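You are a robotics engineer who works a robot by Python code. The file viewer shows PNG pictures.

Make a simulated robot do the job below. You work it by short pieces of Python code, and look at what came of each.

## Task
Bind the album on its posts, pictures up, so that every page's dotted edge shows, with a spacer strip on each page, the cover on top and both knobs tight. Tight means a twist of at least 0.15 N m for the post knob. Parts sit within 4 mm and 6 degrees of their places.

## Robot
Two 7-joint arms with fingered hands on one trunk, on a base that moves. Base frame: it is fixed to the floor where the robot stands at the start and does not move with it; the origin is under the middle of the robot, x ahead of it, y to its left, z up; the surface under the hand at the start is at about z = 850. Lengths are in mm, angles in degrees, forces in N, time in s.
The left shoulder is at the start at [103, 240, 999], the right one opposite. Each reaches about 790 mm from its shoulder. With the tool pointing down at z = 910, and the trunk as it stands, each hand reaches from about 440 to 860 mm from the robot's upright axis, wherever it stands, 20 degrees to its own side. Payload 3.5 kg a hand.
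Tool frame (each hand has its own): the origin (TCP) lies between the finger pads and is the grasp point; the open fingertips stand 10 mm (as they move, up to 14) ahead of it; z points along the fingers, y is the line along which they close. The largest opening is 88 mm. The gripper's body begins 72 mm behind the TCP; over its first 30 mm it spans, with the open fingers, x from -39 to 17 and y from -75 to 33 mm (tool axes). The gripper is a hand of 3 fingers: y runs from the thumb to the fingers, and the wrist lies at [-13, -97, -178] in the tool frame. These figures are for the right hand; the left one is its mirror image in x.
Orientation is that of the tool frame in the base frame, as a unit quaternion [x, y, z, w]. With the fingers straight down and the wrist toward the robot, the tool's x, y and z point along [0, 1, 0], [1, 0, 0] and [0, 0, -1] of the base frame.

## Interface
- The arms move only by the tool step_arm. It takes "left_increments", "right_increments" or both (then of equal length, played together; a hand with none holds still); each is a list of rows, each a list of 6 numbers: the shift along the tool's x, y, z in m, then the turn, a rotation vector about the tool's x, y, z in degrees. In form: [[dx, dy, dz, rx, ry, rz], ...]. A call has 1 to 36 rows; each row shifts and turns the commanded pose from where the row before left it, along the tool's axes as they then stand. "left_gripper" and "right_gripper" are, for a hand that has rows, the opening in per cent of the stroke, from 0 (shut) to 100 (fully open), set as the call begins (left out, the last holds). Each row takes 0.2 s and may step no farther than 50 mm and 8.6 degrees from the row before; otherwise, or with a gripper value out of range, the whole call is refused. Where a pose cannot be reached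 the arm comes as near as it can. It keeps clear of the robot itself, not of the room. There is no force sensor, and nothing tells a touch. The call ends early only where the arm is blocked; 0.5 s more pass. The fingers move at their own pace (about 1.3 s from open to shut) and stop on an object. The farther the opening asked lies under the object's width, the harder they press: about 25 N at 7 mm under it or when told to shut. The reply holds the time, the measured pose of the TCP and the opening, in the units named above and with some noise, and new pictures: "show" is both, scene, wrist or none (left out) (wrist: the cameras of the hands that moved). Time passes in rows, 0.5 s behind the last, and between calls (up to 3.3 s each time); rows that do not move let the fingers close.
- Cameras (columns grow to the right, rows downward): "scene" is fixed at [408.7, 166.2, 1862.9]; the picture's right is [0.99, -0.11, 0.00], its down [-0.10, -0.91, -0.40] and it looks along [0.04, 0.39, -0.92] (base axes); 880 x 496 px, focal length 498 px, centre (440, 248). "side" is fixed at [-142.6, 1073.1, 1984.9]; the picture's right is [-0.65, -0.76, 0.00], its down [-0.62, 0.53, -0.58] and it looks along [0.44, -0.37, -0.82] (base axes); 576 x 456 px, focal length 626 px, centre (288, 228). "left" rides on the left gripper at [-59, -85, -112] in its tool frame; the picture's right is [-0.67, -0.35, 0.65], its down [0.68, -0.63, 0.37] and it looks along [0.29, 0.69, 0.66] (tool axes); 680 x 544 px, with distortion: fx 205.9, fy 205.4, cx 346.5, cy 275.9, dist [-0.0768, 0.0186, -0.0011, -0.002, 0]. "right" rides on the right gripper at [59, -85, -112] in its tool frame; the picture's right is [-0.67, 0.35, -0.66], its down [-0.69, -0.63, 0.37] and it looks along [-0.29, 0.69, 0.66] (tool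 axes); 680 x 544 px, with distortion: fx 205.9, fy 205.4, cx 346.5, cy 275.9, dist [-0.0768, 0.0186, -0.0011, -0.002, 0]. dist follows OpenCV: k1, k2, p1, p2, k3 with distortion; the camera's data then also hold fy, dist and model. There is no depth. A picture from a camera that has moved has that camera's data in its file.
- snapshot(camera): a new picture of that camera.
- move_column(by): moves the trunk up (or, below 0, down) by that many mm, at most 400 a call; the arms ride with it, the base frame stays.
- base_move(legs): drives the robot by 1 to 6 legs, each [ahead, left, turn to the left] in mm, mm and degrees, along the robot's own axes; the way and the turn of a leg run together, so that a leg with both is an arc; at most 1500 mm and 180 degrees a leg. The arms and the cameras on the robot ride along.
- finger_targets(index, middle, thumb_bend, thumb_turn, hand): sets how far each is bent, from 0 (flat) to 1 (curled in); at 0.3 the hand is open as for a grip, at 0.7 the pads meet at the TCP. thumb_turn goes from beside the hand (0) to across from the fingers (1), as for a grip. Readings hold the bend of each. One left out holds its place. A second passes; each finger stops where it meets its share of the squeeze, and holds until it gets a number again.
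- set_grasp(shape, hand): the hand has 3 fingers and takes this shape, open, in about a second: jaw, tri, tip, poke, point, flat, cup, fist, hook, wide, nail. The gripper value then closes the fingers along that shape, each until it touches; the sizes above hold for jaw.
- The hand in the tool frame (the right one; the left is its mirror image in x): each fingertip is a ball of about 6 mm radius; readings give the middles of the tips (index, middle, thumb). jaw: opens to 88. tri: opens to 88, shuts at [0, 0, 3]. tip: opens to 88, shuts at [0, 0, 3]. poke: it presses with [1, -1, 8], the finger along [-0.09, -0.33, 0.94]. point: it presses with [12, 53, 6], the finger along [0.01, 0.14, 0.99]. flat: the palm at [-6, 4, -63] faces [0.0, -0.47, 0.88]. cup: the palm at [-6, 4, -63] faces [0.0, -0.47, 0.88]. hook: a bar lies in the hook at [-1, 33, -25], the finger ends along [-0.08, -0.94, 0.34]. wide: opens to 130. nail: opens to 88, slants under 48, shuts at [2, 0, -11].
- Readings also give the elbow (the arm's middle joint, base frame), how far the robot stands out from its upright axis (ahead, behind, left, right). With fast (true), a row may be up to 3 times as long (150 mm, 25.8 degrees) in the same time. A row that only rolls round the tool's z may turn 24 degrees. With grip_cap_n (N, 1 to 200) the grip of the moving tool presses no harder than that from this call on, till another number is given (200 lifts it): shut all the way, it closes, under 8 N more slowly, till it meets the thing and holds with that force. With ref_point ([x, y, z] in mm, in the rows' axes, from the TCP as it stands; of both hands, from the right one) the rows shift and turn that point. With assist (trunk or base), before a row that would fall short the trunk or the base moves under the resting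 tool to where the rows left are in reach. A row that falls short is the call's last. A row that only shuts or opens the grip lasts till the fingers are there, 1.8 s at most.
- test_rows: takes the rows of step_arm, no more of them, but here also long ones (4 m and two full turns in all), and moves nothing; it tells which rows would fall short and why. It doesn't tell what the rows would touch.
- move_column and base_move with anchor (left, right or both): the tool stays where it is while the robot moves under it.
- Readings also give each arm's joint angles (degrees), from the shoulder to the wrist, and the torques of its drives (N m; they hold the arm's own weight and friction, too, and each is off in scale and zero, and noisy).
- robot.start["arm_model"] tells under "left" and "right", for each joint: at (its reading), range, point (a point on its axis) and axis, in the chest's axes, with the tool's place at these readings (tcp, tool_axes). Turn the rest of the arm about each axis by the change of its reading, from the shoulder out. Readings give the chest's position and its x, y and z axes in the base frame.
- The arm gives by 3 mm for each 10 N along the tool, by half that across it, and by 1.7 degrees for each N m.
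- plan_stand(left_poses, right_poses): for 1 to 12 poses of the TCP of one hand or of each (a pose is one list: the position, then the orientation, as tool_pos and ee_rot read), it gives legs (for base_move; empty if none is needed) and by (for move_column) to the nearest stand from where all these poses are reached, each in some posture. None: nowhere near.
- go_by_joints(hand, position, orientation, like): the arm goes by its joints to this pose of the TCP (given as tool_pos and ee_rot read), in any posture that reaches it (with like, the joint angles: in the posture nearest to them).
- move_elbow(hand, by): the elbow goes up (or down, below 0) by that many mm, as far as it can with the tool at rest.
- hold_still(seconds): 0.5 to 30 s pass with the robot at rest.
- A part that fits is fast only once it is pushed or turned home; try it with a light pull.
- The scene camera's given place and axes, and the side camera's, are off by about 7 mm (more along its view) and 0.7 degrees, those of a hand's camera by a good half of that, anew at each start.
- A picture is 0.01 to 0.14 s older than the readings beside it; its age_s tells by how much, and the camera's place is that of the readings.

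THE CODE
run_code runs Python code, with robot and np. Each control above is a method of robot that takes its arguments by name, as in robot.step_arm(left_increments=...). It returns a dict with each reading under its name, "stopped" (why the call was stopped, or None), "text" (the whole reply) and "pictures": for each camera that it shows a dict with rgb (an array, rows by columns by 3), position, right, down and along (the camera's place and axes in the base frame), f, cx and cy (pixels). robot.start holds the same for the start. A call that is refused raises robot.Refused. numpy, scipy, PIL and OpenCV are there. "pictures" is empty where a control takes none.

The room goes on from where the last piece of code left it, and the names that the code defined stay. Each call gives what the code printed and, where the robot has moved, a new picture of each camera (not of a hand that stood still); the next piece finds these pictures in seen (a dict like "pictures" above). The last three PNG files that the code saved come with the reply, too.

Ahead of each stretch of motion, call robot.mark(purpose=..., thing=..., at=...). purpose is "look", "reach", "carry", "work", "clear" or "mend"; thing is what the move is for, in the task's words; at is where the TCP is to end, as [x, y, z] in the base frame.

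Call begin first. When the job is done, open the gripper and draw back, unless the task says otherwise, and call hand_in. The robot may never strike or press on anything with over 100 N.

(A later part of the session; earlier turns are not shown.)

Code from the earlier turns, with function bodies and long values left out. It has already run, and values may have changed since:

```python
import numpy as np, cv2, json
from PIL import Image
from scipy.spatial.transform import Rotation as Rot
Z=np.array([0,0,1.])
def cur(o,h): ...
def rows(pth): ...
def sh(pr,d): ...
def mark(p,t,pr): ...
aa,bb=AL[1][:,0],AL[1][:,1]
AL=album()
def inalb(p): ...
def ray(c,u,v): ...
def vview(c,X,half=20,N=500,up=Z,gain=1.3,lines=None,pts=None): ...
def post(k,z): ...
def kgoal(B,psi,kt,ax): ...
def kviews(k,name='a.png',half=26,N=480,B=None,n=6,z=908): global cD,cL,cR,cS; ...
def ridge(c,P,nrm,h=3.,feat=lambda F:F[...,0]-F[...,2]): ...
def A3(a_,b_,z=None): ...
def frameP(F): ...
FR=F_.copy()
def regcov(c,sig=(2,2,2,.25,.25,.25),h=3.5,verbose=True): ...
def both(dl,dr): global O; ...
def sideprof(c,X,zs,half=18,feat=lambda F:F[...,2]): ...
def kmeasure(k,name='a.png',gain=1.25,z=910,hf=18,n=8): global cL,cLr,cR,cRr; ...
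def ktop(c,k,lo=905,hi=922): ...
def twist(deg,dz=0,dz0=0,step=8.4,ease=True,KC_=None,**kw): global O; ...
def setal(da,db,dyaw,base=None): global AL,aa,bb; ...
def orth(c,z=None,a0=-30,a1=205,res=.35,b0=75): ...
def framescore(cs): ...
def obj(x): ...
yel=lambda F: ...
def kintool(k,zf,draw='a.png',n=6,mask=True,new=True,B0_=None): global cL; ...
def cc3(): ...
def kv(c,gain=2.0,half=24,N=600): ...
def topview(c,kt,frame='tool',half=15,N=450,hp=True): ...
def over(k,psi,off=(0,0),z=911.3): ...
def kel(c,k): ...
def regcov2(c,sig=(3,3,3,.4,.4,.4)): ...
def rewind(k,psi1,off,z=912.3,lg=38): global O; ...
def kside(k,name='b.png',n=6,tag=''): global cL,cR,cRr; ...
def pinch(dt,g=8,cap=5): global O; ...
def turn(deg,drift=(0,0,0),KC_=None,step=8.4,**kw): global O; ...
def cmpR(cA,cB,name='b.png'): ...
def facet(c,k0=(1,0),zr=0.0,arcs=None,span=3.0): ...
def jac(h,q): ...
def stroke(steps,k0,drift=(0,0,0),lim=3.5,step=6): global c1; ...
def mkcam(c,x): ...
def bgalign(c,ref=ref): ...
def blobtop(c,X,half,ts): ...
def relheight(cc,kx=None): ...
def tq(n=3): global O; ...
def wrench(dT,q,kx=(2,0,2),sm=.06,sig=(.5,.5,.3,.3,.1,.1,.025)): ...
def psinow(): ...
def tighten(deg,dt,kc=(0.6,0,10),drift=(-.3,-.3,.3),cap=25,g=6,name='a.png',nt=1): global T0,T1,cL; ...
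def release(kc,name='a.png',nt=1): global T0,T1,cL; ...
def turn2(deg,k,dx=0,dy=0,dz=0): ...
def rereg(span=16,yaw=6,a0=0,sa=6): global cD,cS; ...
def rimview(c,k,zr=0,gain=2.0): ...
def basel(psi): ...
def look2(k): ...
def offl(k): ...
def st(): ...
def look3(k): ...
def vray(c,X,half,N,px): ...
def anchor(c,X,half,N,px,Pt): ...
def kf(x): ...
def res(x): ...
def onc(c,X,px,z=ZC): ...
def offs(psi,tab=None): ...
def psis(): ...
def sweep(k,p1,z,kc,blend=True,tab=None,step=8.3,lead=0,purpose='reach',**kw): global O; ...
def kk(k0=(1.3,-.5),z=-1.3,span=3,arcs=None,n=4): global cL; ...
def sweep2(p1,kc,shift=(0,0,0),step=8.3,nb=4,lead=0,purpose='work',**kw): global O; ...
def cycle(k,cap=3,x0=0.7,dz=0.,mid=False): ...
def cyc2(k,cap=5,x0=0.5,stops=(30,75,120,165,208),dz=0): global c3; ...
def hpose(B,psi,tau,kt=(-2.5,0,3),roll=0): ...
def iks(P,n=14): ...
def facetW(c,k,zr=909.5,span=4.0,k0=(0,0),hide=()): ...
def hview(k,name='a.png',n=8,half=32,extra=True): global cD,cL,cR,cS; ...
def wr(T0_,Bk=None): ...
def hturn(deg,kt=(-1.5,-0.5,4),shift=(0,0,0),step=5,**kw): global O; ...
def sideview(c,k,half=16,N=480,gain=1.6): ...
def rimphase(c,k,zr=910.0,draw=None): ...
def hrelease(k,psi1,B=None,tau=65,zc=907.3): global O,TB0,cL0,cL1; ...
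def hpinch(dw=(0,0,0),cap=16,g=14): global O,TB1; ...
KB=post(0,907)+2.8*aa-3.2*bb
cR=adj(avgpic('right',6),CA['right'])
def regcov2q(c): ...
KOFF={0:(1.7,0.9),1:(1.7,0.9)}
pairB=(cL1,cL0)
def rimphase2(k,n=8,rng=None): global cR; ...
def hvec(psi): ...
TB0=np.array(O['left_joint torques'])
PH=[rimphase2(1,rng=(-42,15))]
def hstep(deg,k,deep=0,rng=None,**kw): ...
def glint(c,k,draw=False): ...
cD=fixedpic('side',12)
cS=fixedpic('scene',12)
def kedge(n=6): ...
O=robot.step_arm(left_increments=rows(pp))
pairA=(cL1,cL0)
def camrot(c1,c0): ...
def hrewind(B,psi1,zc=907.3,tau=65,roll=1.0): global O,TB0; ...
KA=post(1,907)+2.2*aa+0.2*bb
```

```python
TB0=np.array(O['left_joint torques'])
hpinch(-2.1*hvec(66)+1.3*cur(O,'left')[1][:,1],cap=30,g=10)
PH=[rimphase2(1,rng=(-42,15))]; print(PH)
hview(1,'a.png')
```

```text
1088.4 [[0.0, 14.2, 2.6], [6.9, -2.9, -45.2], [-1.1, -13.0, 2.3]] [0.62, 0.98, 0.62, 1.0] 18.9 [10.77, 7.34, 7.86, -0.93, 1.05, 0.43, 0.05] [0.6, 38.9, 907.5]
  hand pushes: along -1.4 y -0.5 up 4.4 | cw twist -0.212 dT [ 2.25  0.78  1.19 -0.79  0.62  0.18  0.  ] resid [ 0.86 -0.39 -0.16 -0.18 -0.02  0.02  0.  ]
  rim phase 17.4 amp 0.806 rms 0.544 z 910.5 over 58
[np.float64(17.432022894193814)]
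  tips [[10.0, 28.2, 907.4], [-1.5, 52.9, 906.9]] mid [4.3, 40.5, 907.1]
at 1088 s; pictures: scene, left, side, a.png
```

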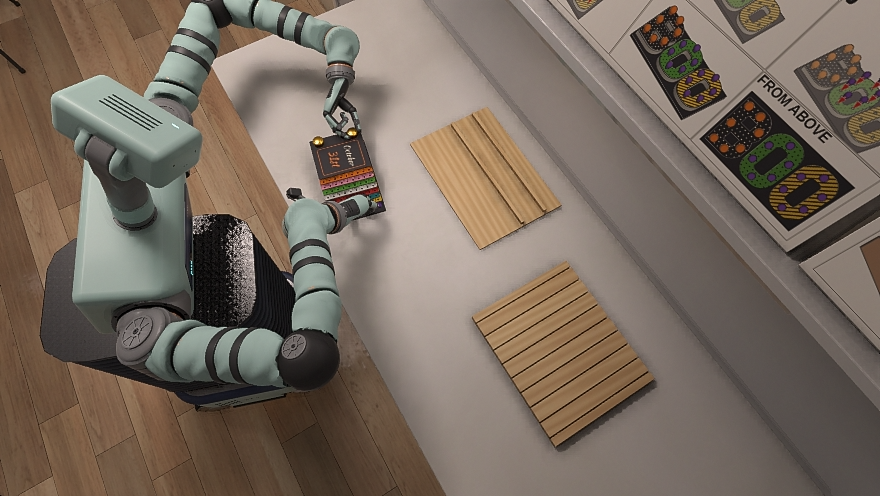

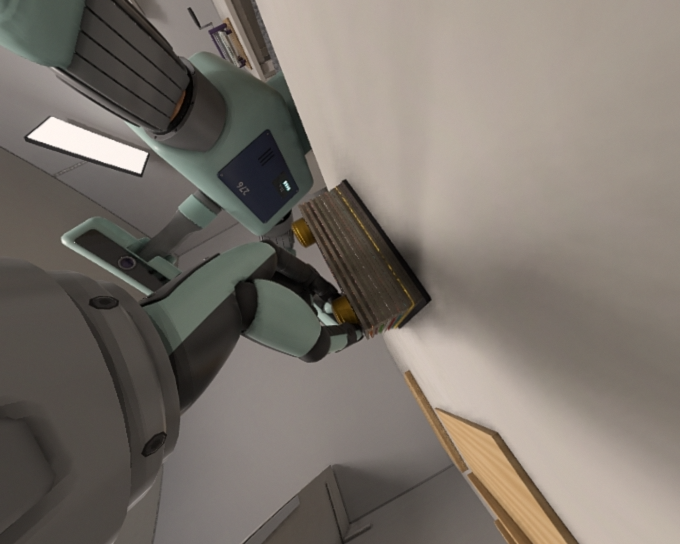

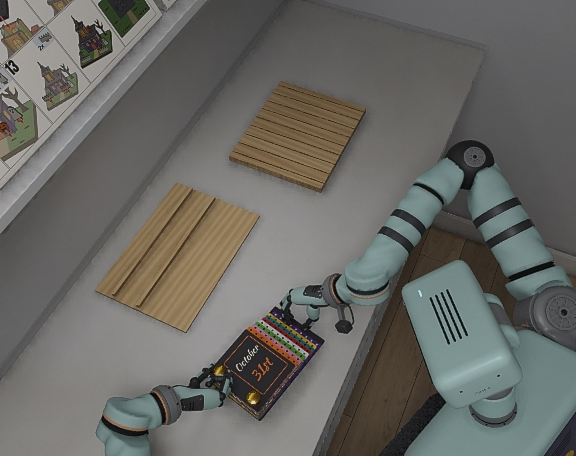

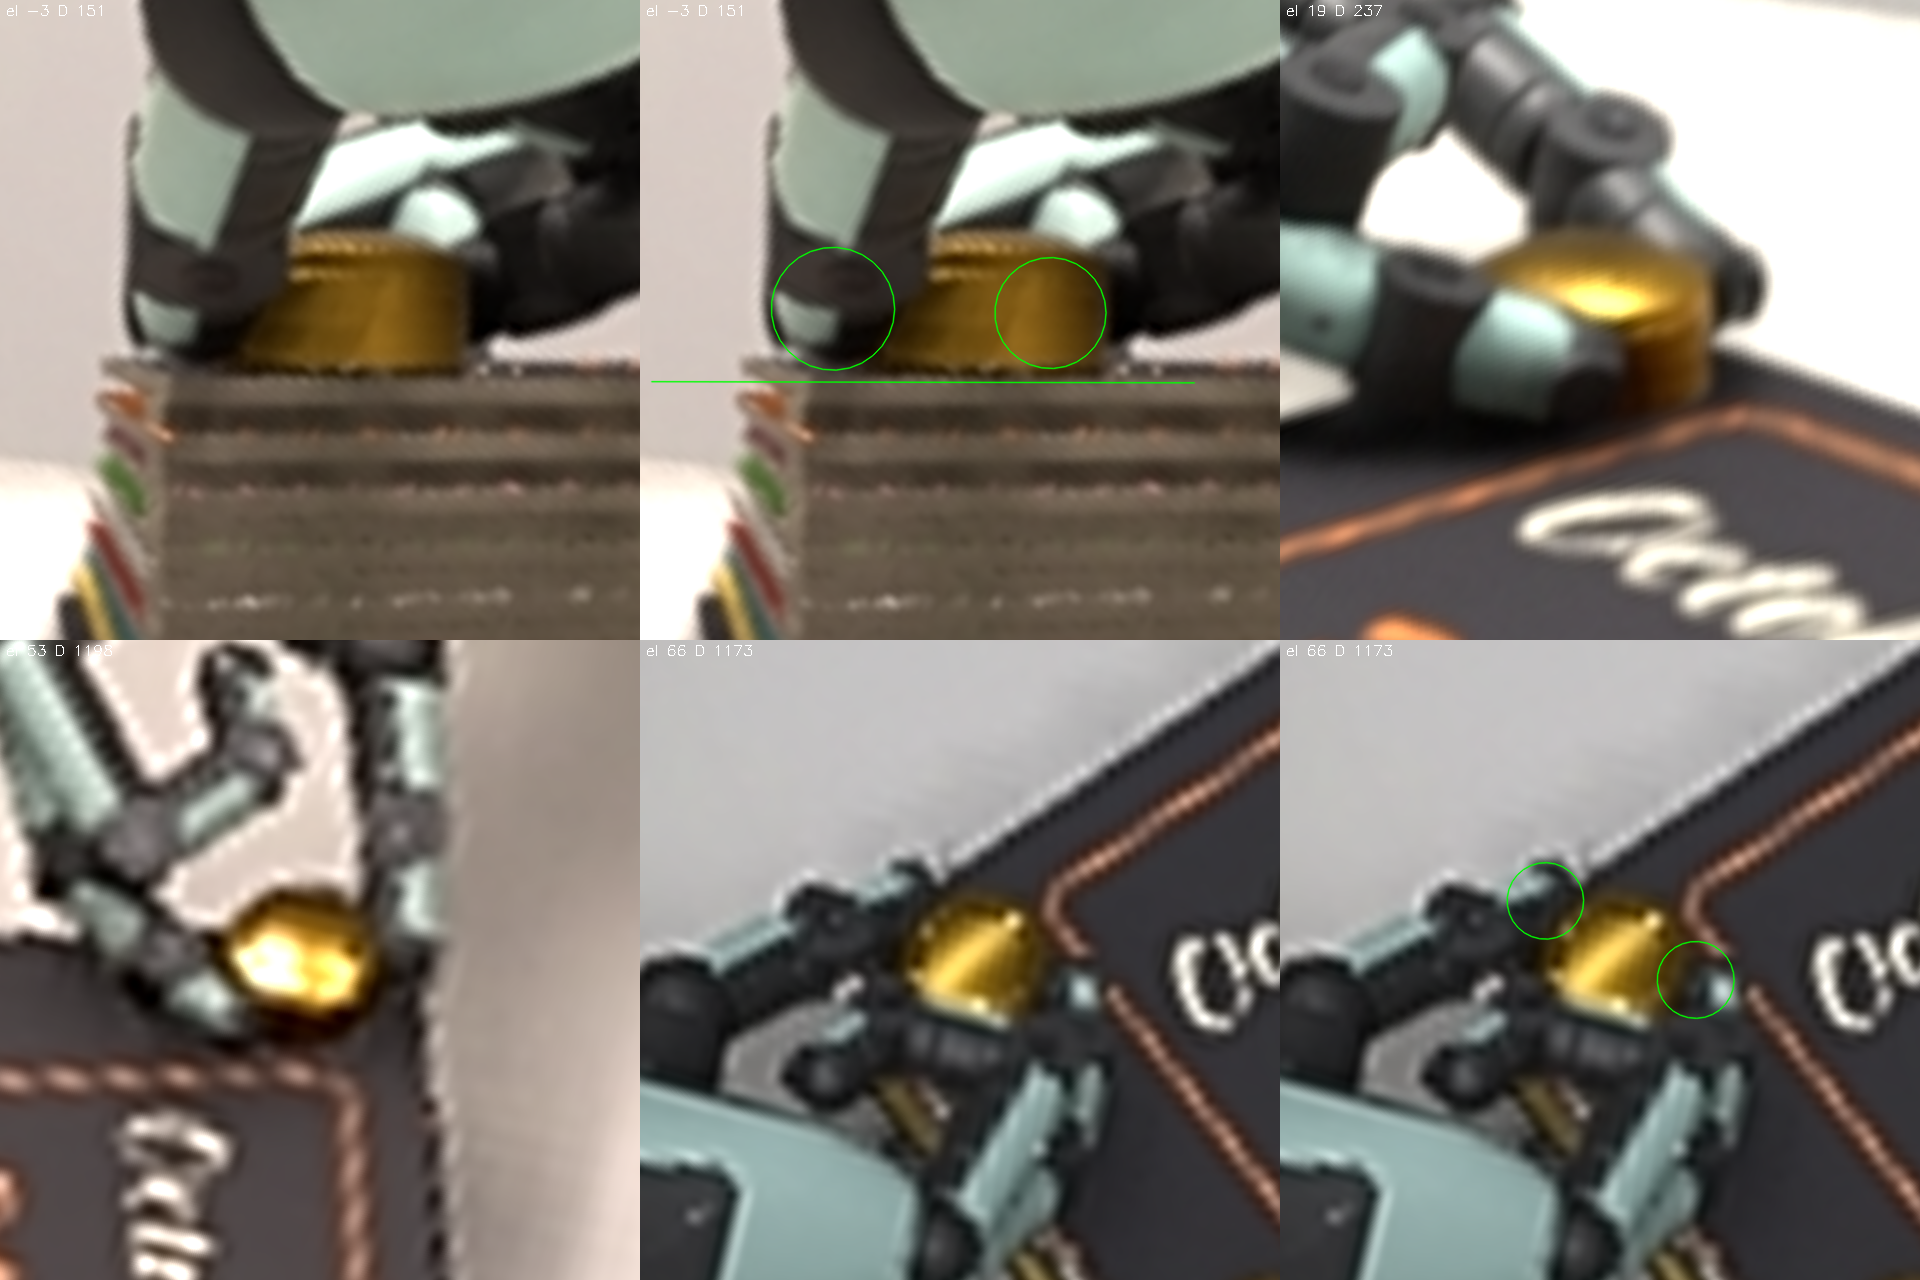

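```python
for i in range(3):
    d,al=hstep(12,1,deep=2,rng=(-42,20))
    if abs(al)>7: print('stop, along',al); break
print(PH)
hview(1,'a.png')
```

```text
None psi 77.9
1089.5 [[0.6, 11.9, 3.0], [7.3, -1.8, -48.6], [-2.4, -6.2, 0.0]] [0.65, 1.0, 0.66, 1.0] 12.9 [11.03, 10.06, 7.63, -1.68, 0.94, 0.82, 0.15] [2.2, 39.2, 907.1]
  rim phase 8.3 amp 1.206 rms 0.581 z 908.5 over 63
  knob moved 20.8 of 12; tips apart 18.6
  hand pushes: along -7.3 y -0.8 up 6.0 | cw twist -0.319 dT [ 2.51  3.5   0.96 -1.54  0.51  0.57  0.1 ] resid [ 1.31  0.03 -0.31  0.05 -0.02 -0.    0.  ]
stop, along -7.2755796076834365
[np.float64(17.432022894193814), np.float64(38.26436335545066)]
  tips [[9.1, 28.7, 906.7], [1.4, 45.6, 905.4]] mid [5.2, 37.2, 906.1]
at 1089 s; pictures: scene, left, side, a.png
```

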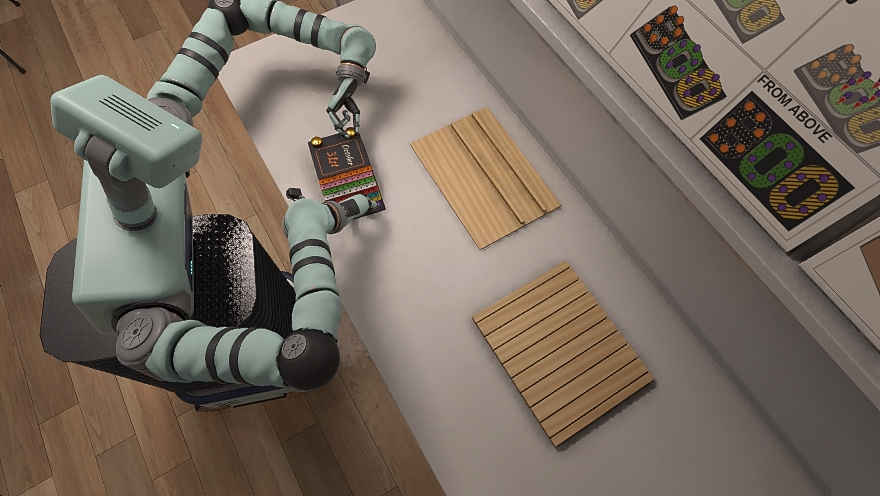

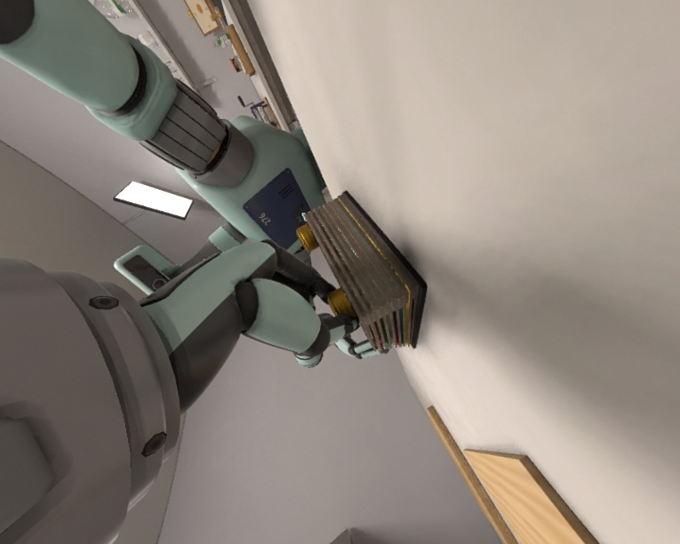

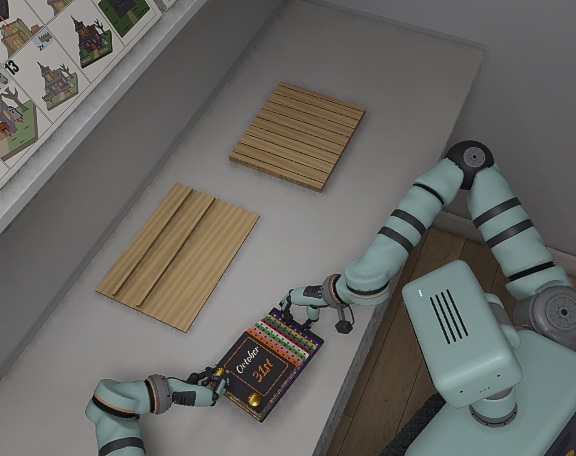

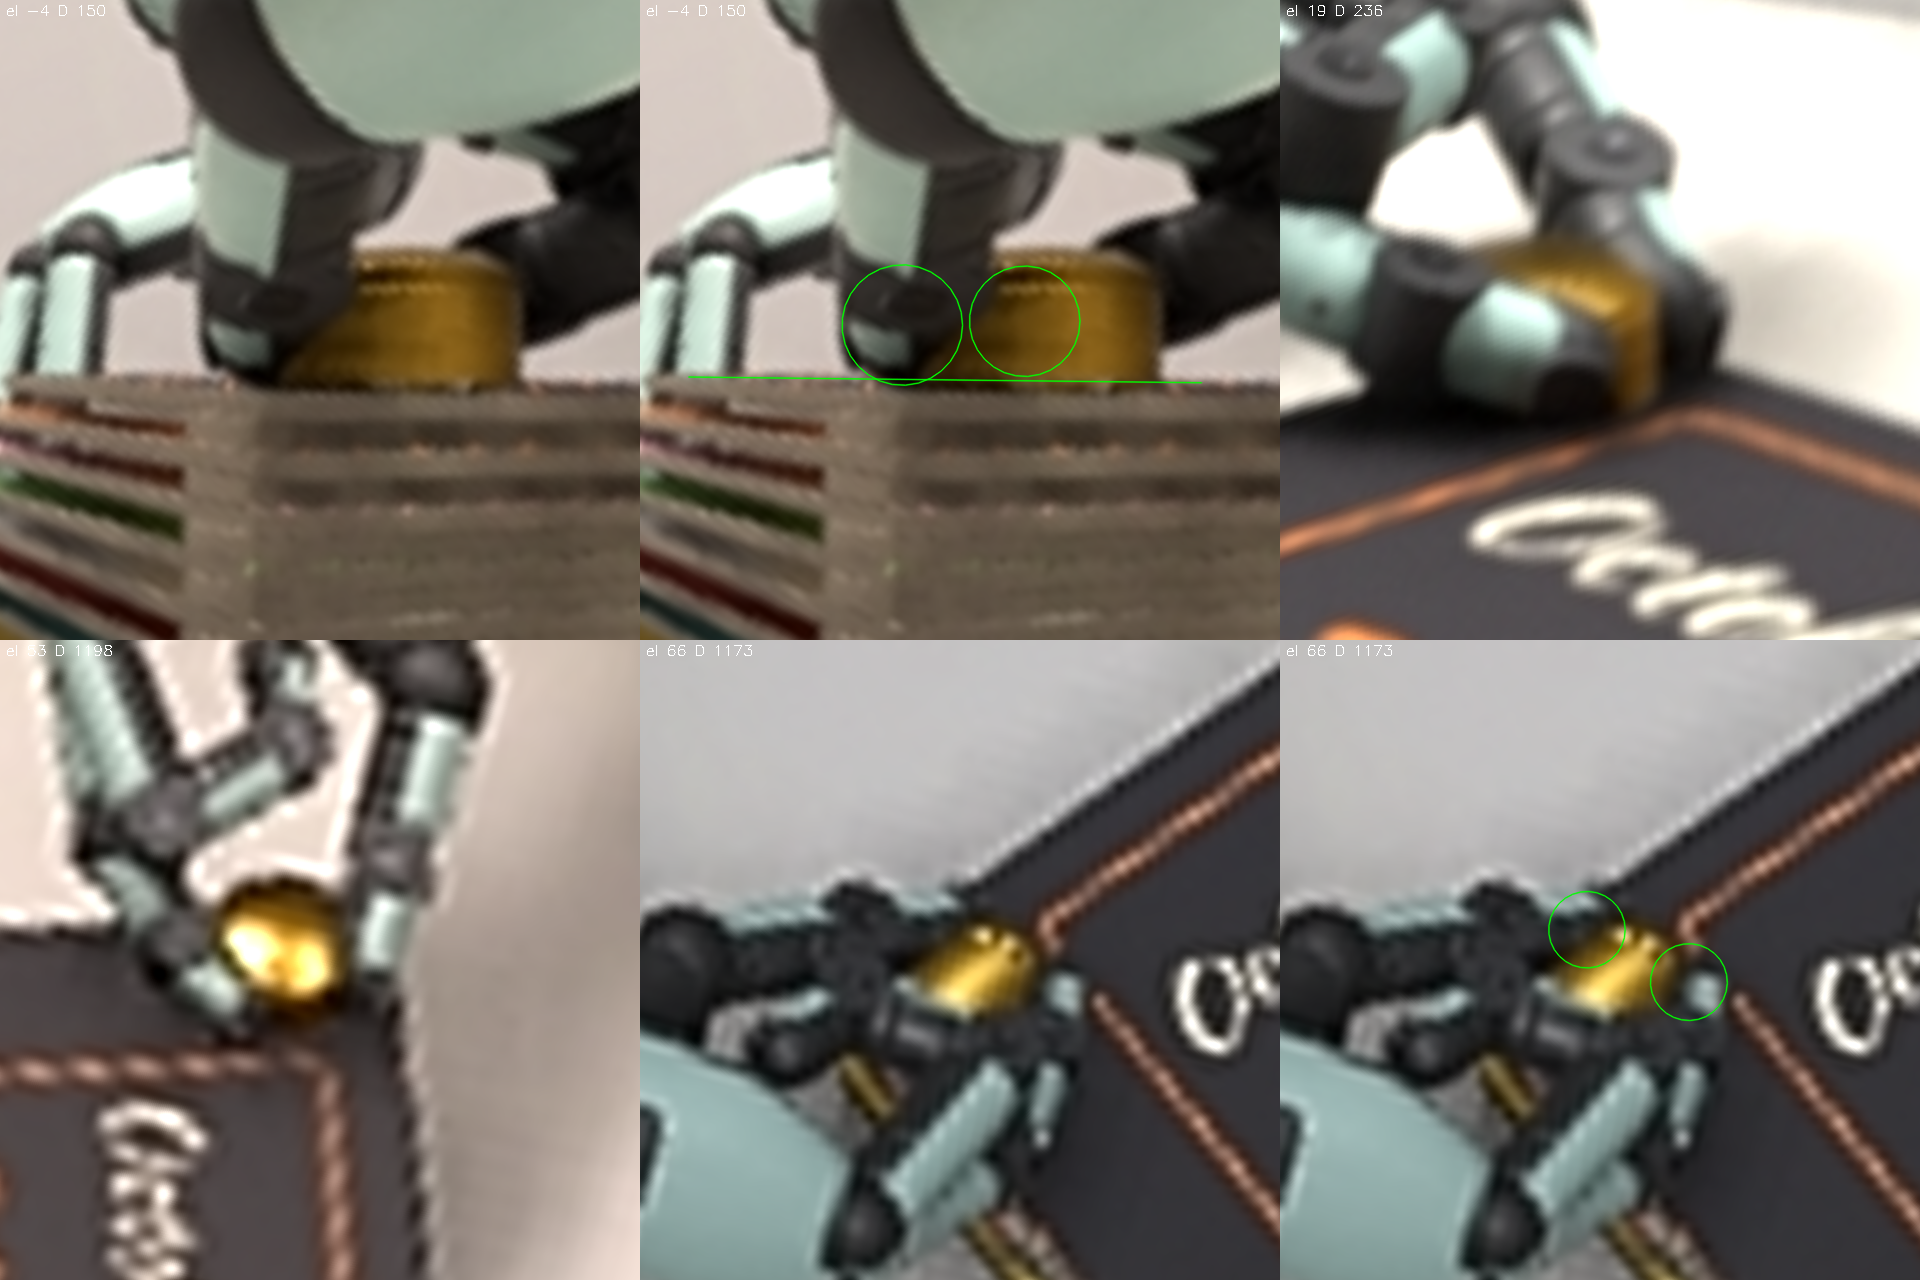

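```python
hrelease(1,None)
print(camrot(cL1,cL0))
rereg(span=6,yaw=3,sa=4)
for i in range(2): rimphase2(1,rng=(-42,20))
hview(1,'a.png')
```

```text
t=1091.6 None [627.94 671.32 909.1 ] open 37.9 [[0.2, 23.2, 3.1], [7.0, -3.1, -40.1], [-0.1, -25.9, 2.0]] [0.53, 0.93, 0.52, 1.0]
  hand pushes: along -8.2 y -1.1 up 6.2 | cw twist -0.228 dT [ 1.18  4.13  1.27 -1.59  0.49  0.6   0.06] resid [-0.04  0.35 -0.02  0.17  0.01 -0.02 -0.  ]
  released tcp [1.9, 39.3, 909.1]
(array([ 0.44, -0.1 ,  0.51]), np.float64(0.042648695876440136))
album moved [-2.72 -7.84  2.58] score 1764 posts mid [583.4 687.4   0. ] from start 29.4 yaw 6.4
  rim phase 15.4 amp 0.074 rms 0.058 z 910.75 over 63
  rim phase 15.8 amp 0.080 rms 0.058 z 910.75 over 63
  tips [[11.4, 25.0, 906.9], [2.6, 73.3, 907.3]] mid [7.0, 49.2, 907.1]
at 1092 s; pictures: scene, left, side, a.png
```

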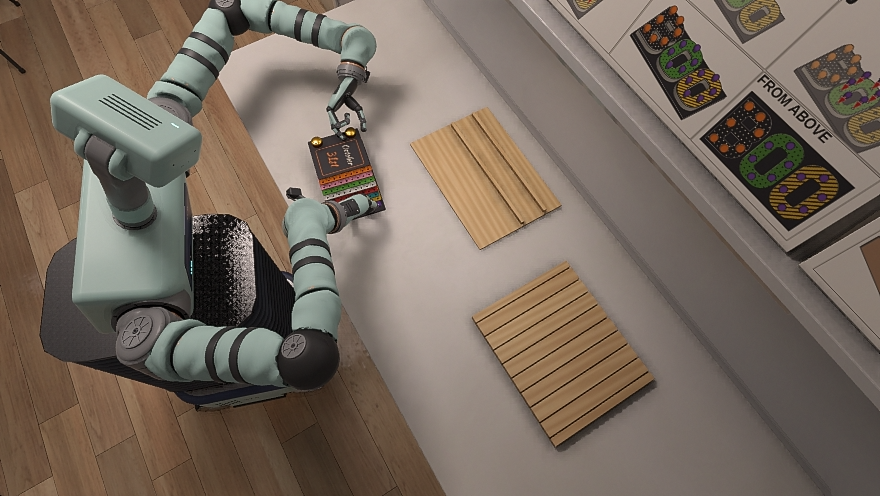

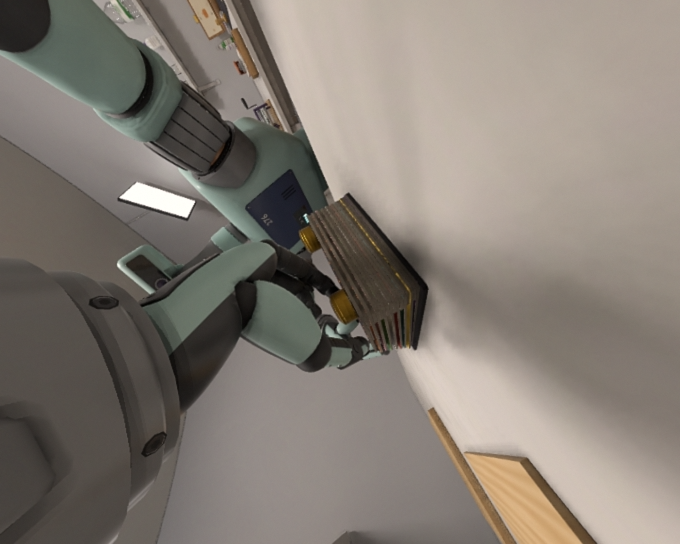

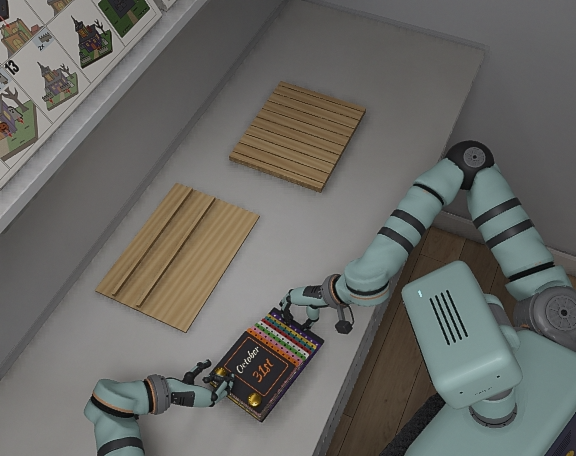

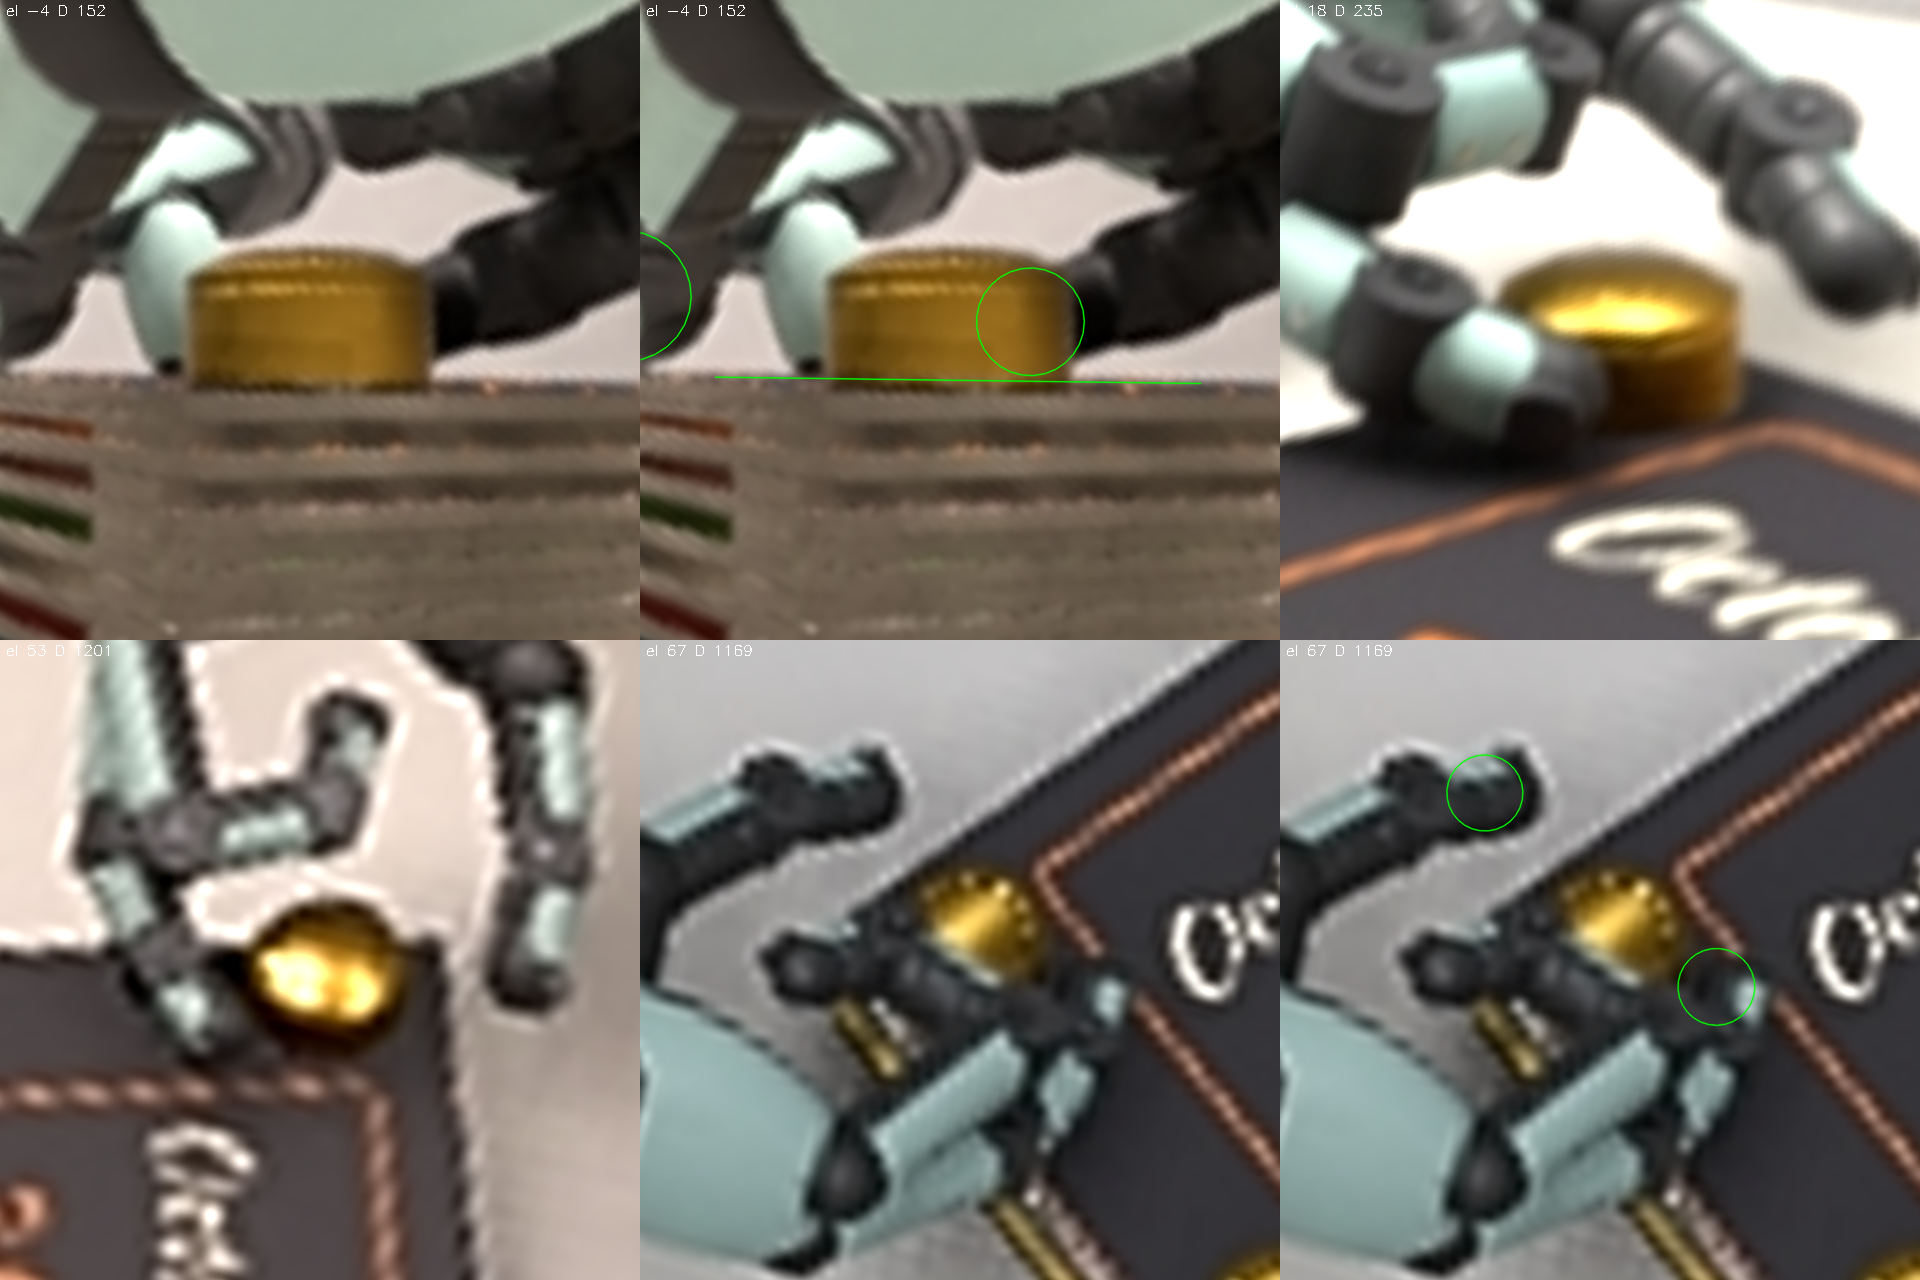

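```python
print(FR,KOFF)
def circ(k,z,R=12.3,o=(0,0)):
    th=np.linspace(0,2*np.pi,40)[:,None]; return post(k,z)+o[0]*aa+o[1]*bb+R*(np.cos(th)*aa+np.sin(th)*bb)
L=[P for P,n_ in frameP(FR)]+[circ(0,910.7),circ(1,910.7)]
X=A3(np.array(35.),np.array(0.))
Image.fromarray(np.hstack([vview(c,X,75,660,gain=1.4,lines=L) for c in (cS,cD,cR)])).save('a.png')
```

```text
[ 18.72  92.42 -47.7   47.55  -0.  ] {0: (1.7, 0.9), 1: (1.7, 0.9)}
at 1092 s; pictures: a.png
```

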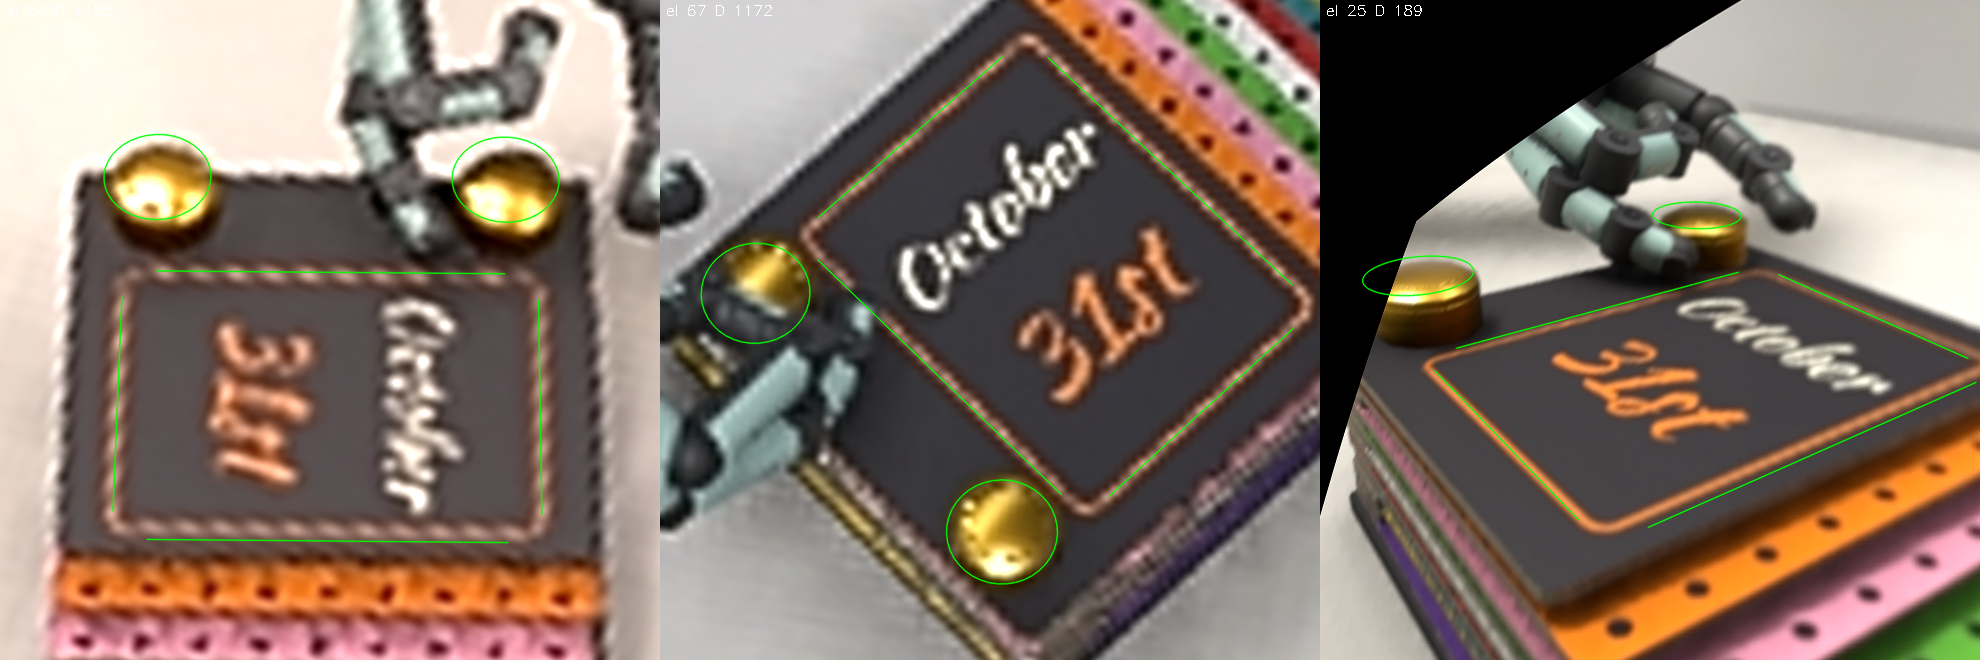

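```python
KA=post(1,907)+1.7*aa+0.3*bb
print('psi',psinow(), O['right_fingertips'], inalb(cur(O,'right')[0]))
hrewind(KA+1.6*hvec(70),70)
hview(1,'a.png')
print(kedge()[0])
```

```text
psi 80.88715065031819 [[5.0, 15.9, 3.1], [-8.6, 15.8, 3.3], [0.2, -16.8, 2.4]] [181.8, -0.2, 866.7]
1092.7 [[0.2, 23.2, 3.1], [7.0, -3.1, -40.1], [-0.1, -25.9, 2.0]] [0.53, 0.93, 0.52, 1.0] 37.9 [9.11, 5.98, 6.32, -0.55, 0.35, 0.25, 0.04] [-1.8, 38.6, 907.8]
  tips [[9.3, 17.9, 906.3], [-8.0, 63.8, 907.7]] mid [0.7, 40.8, 907.0]
9.9
at 1093 s; pictures: scene, left, side, a.png
```

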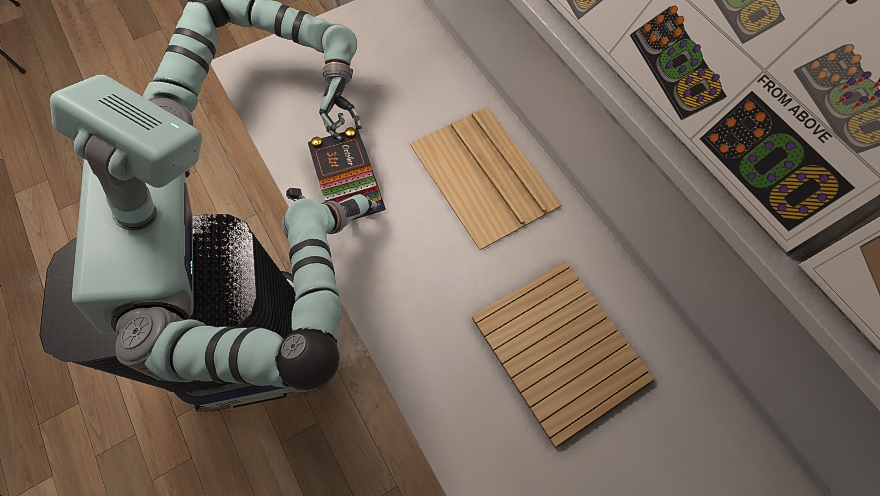

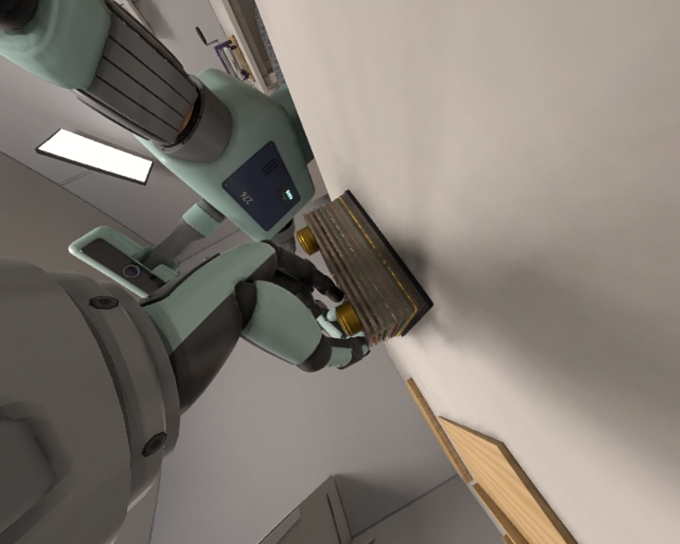

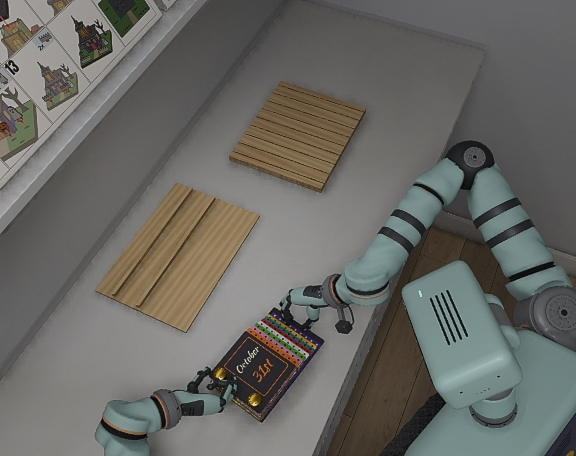

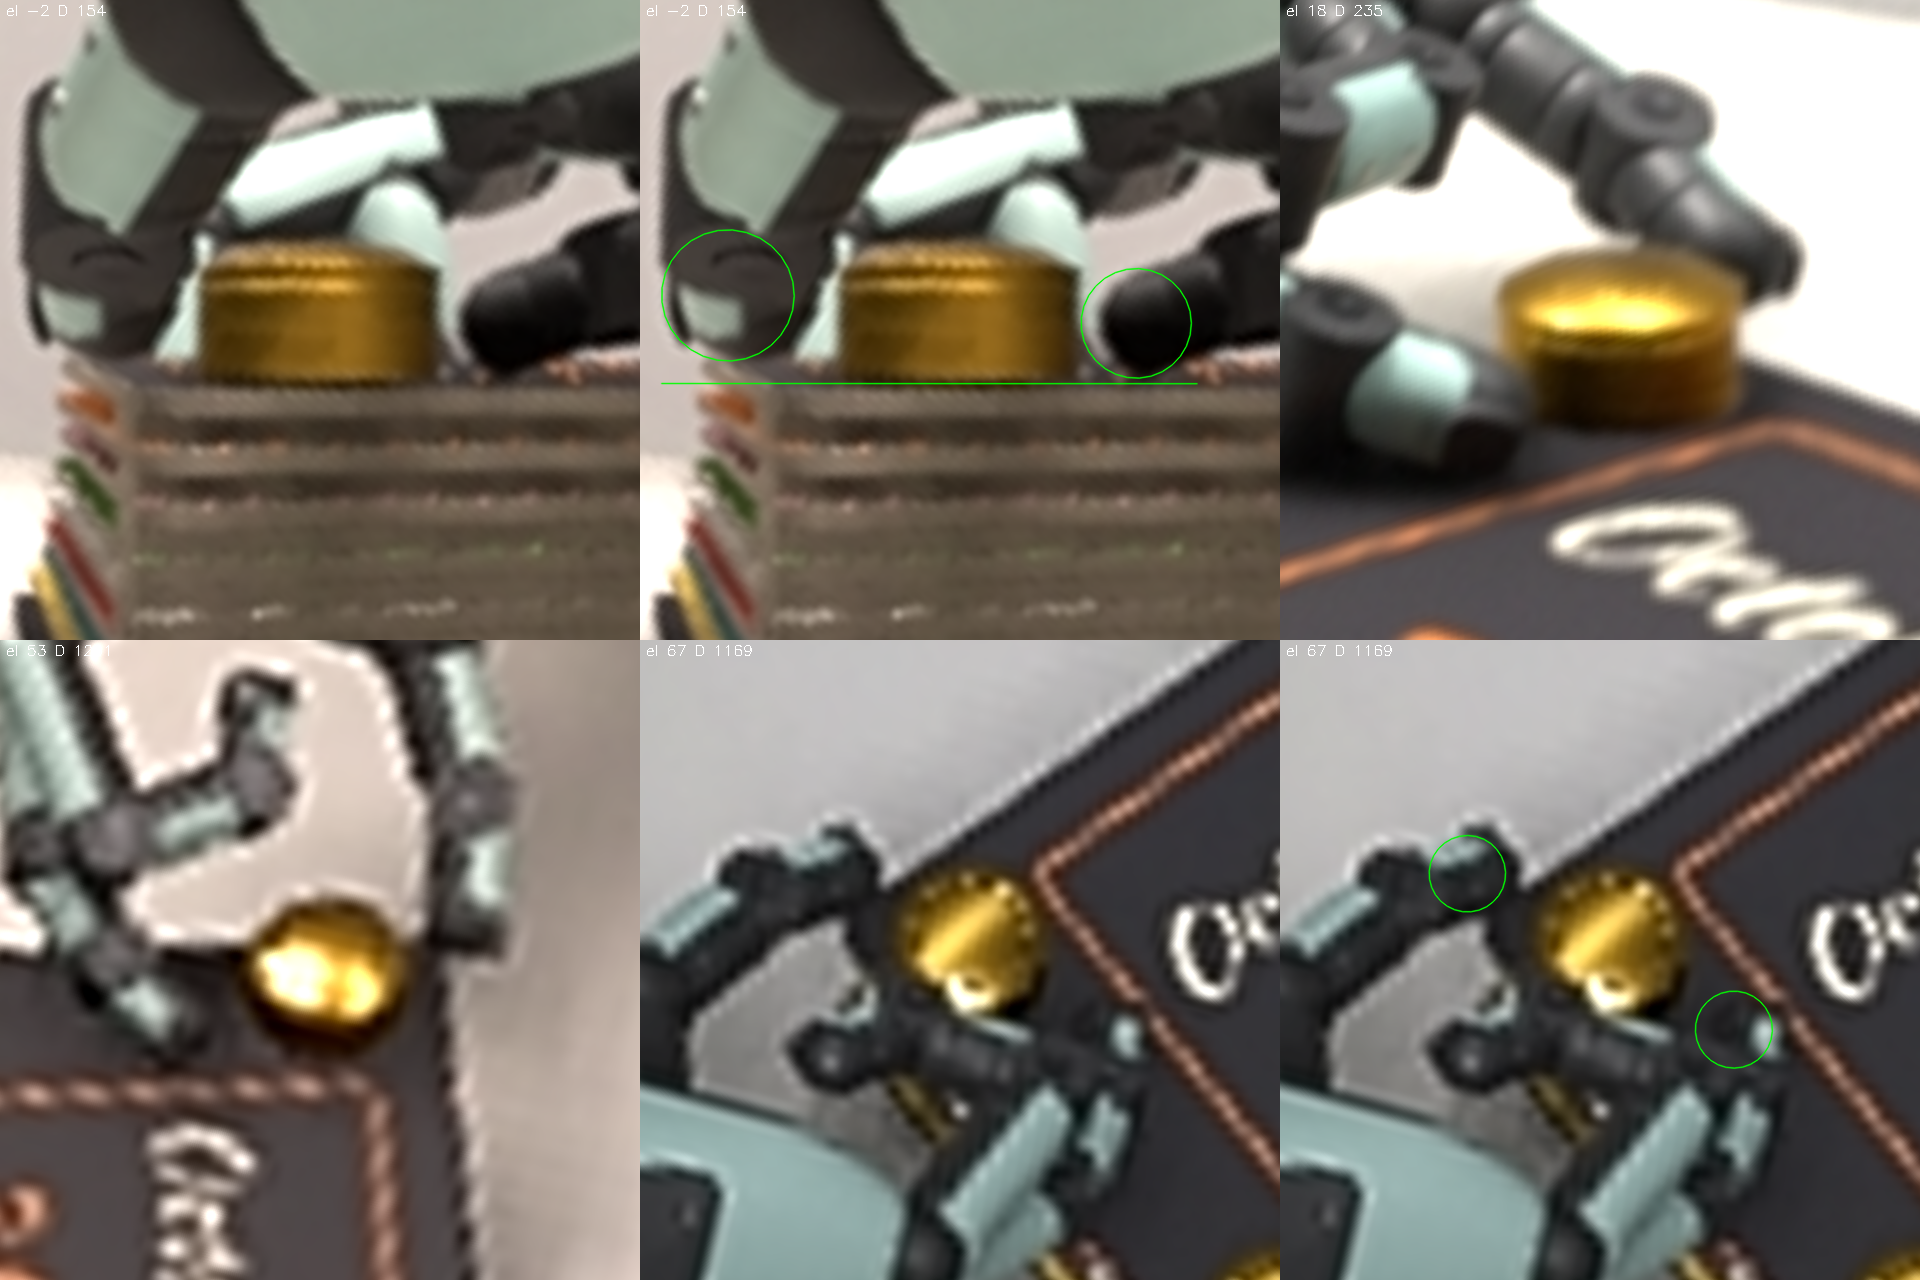

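```python
for i in range(2): rimphase2(1,rng=(-38,25))
rimphase2(0)
def hslide(dw):
    global O,TB0
    a=cur(O,'left'); mark('reach','knob',sh(a,np.array(dw,float))); d=(a[1].T@np.array(dw,float))/1000
    O=robot.step_arm(left_increments=[[float(x) for x in d]+[0.,0.,0.]]); st(); TB0=np.array(O['left_joint torques'])
hslide(3.1*hvec(70)+1.2*cur(O,'left')[1][:,1]+0.5*Z)
hview(1,'a.png'); print(kedge()[0])
```

```text
rim phase 22.3 amp 0.060 rms 0.060 z 910.25 over 64
  rim phase 22.5 amp 0.059 rms 0.061 z 910.25 over 64
  rim phase 2.0 amp 0.101 rms 0.040 z 910.5 over 93
1093.3 [[0.2, 23.2, 3.1], [7.0, -3.1, -40.1], [-0.1, -25.9, 2.0]] [0.53, 0.93, 0.52, 1.0] 37.9 [8.78, 6.85, 6.34, -0.41, 0.46, 0.2, 0.03] [1.3, 37.4, 908.7]
  tips [[14.1, 18.5, 907.8], [-3.2, 64.4, 909.1]] mid [5.4, 41.4, 908.5]
10.65
at 1093 s; pictures: scene, left, side, a.png
```

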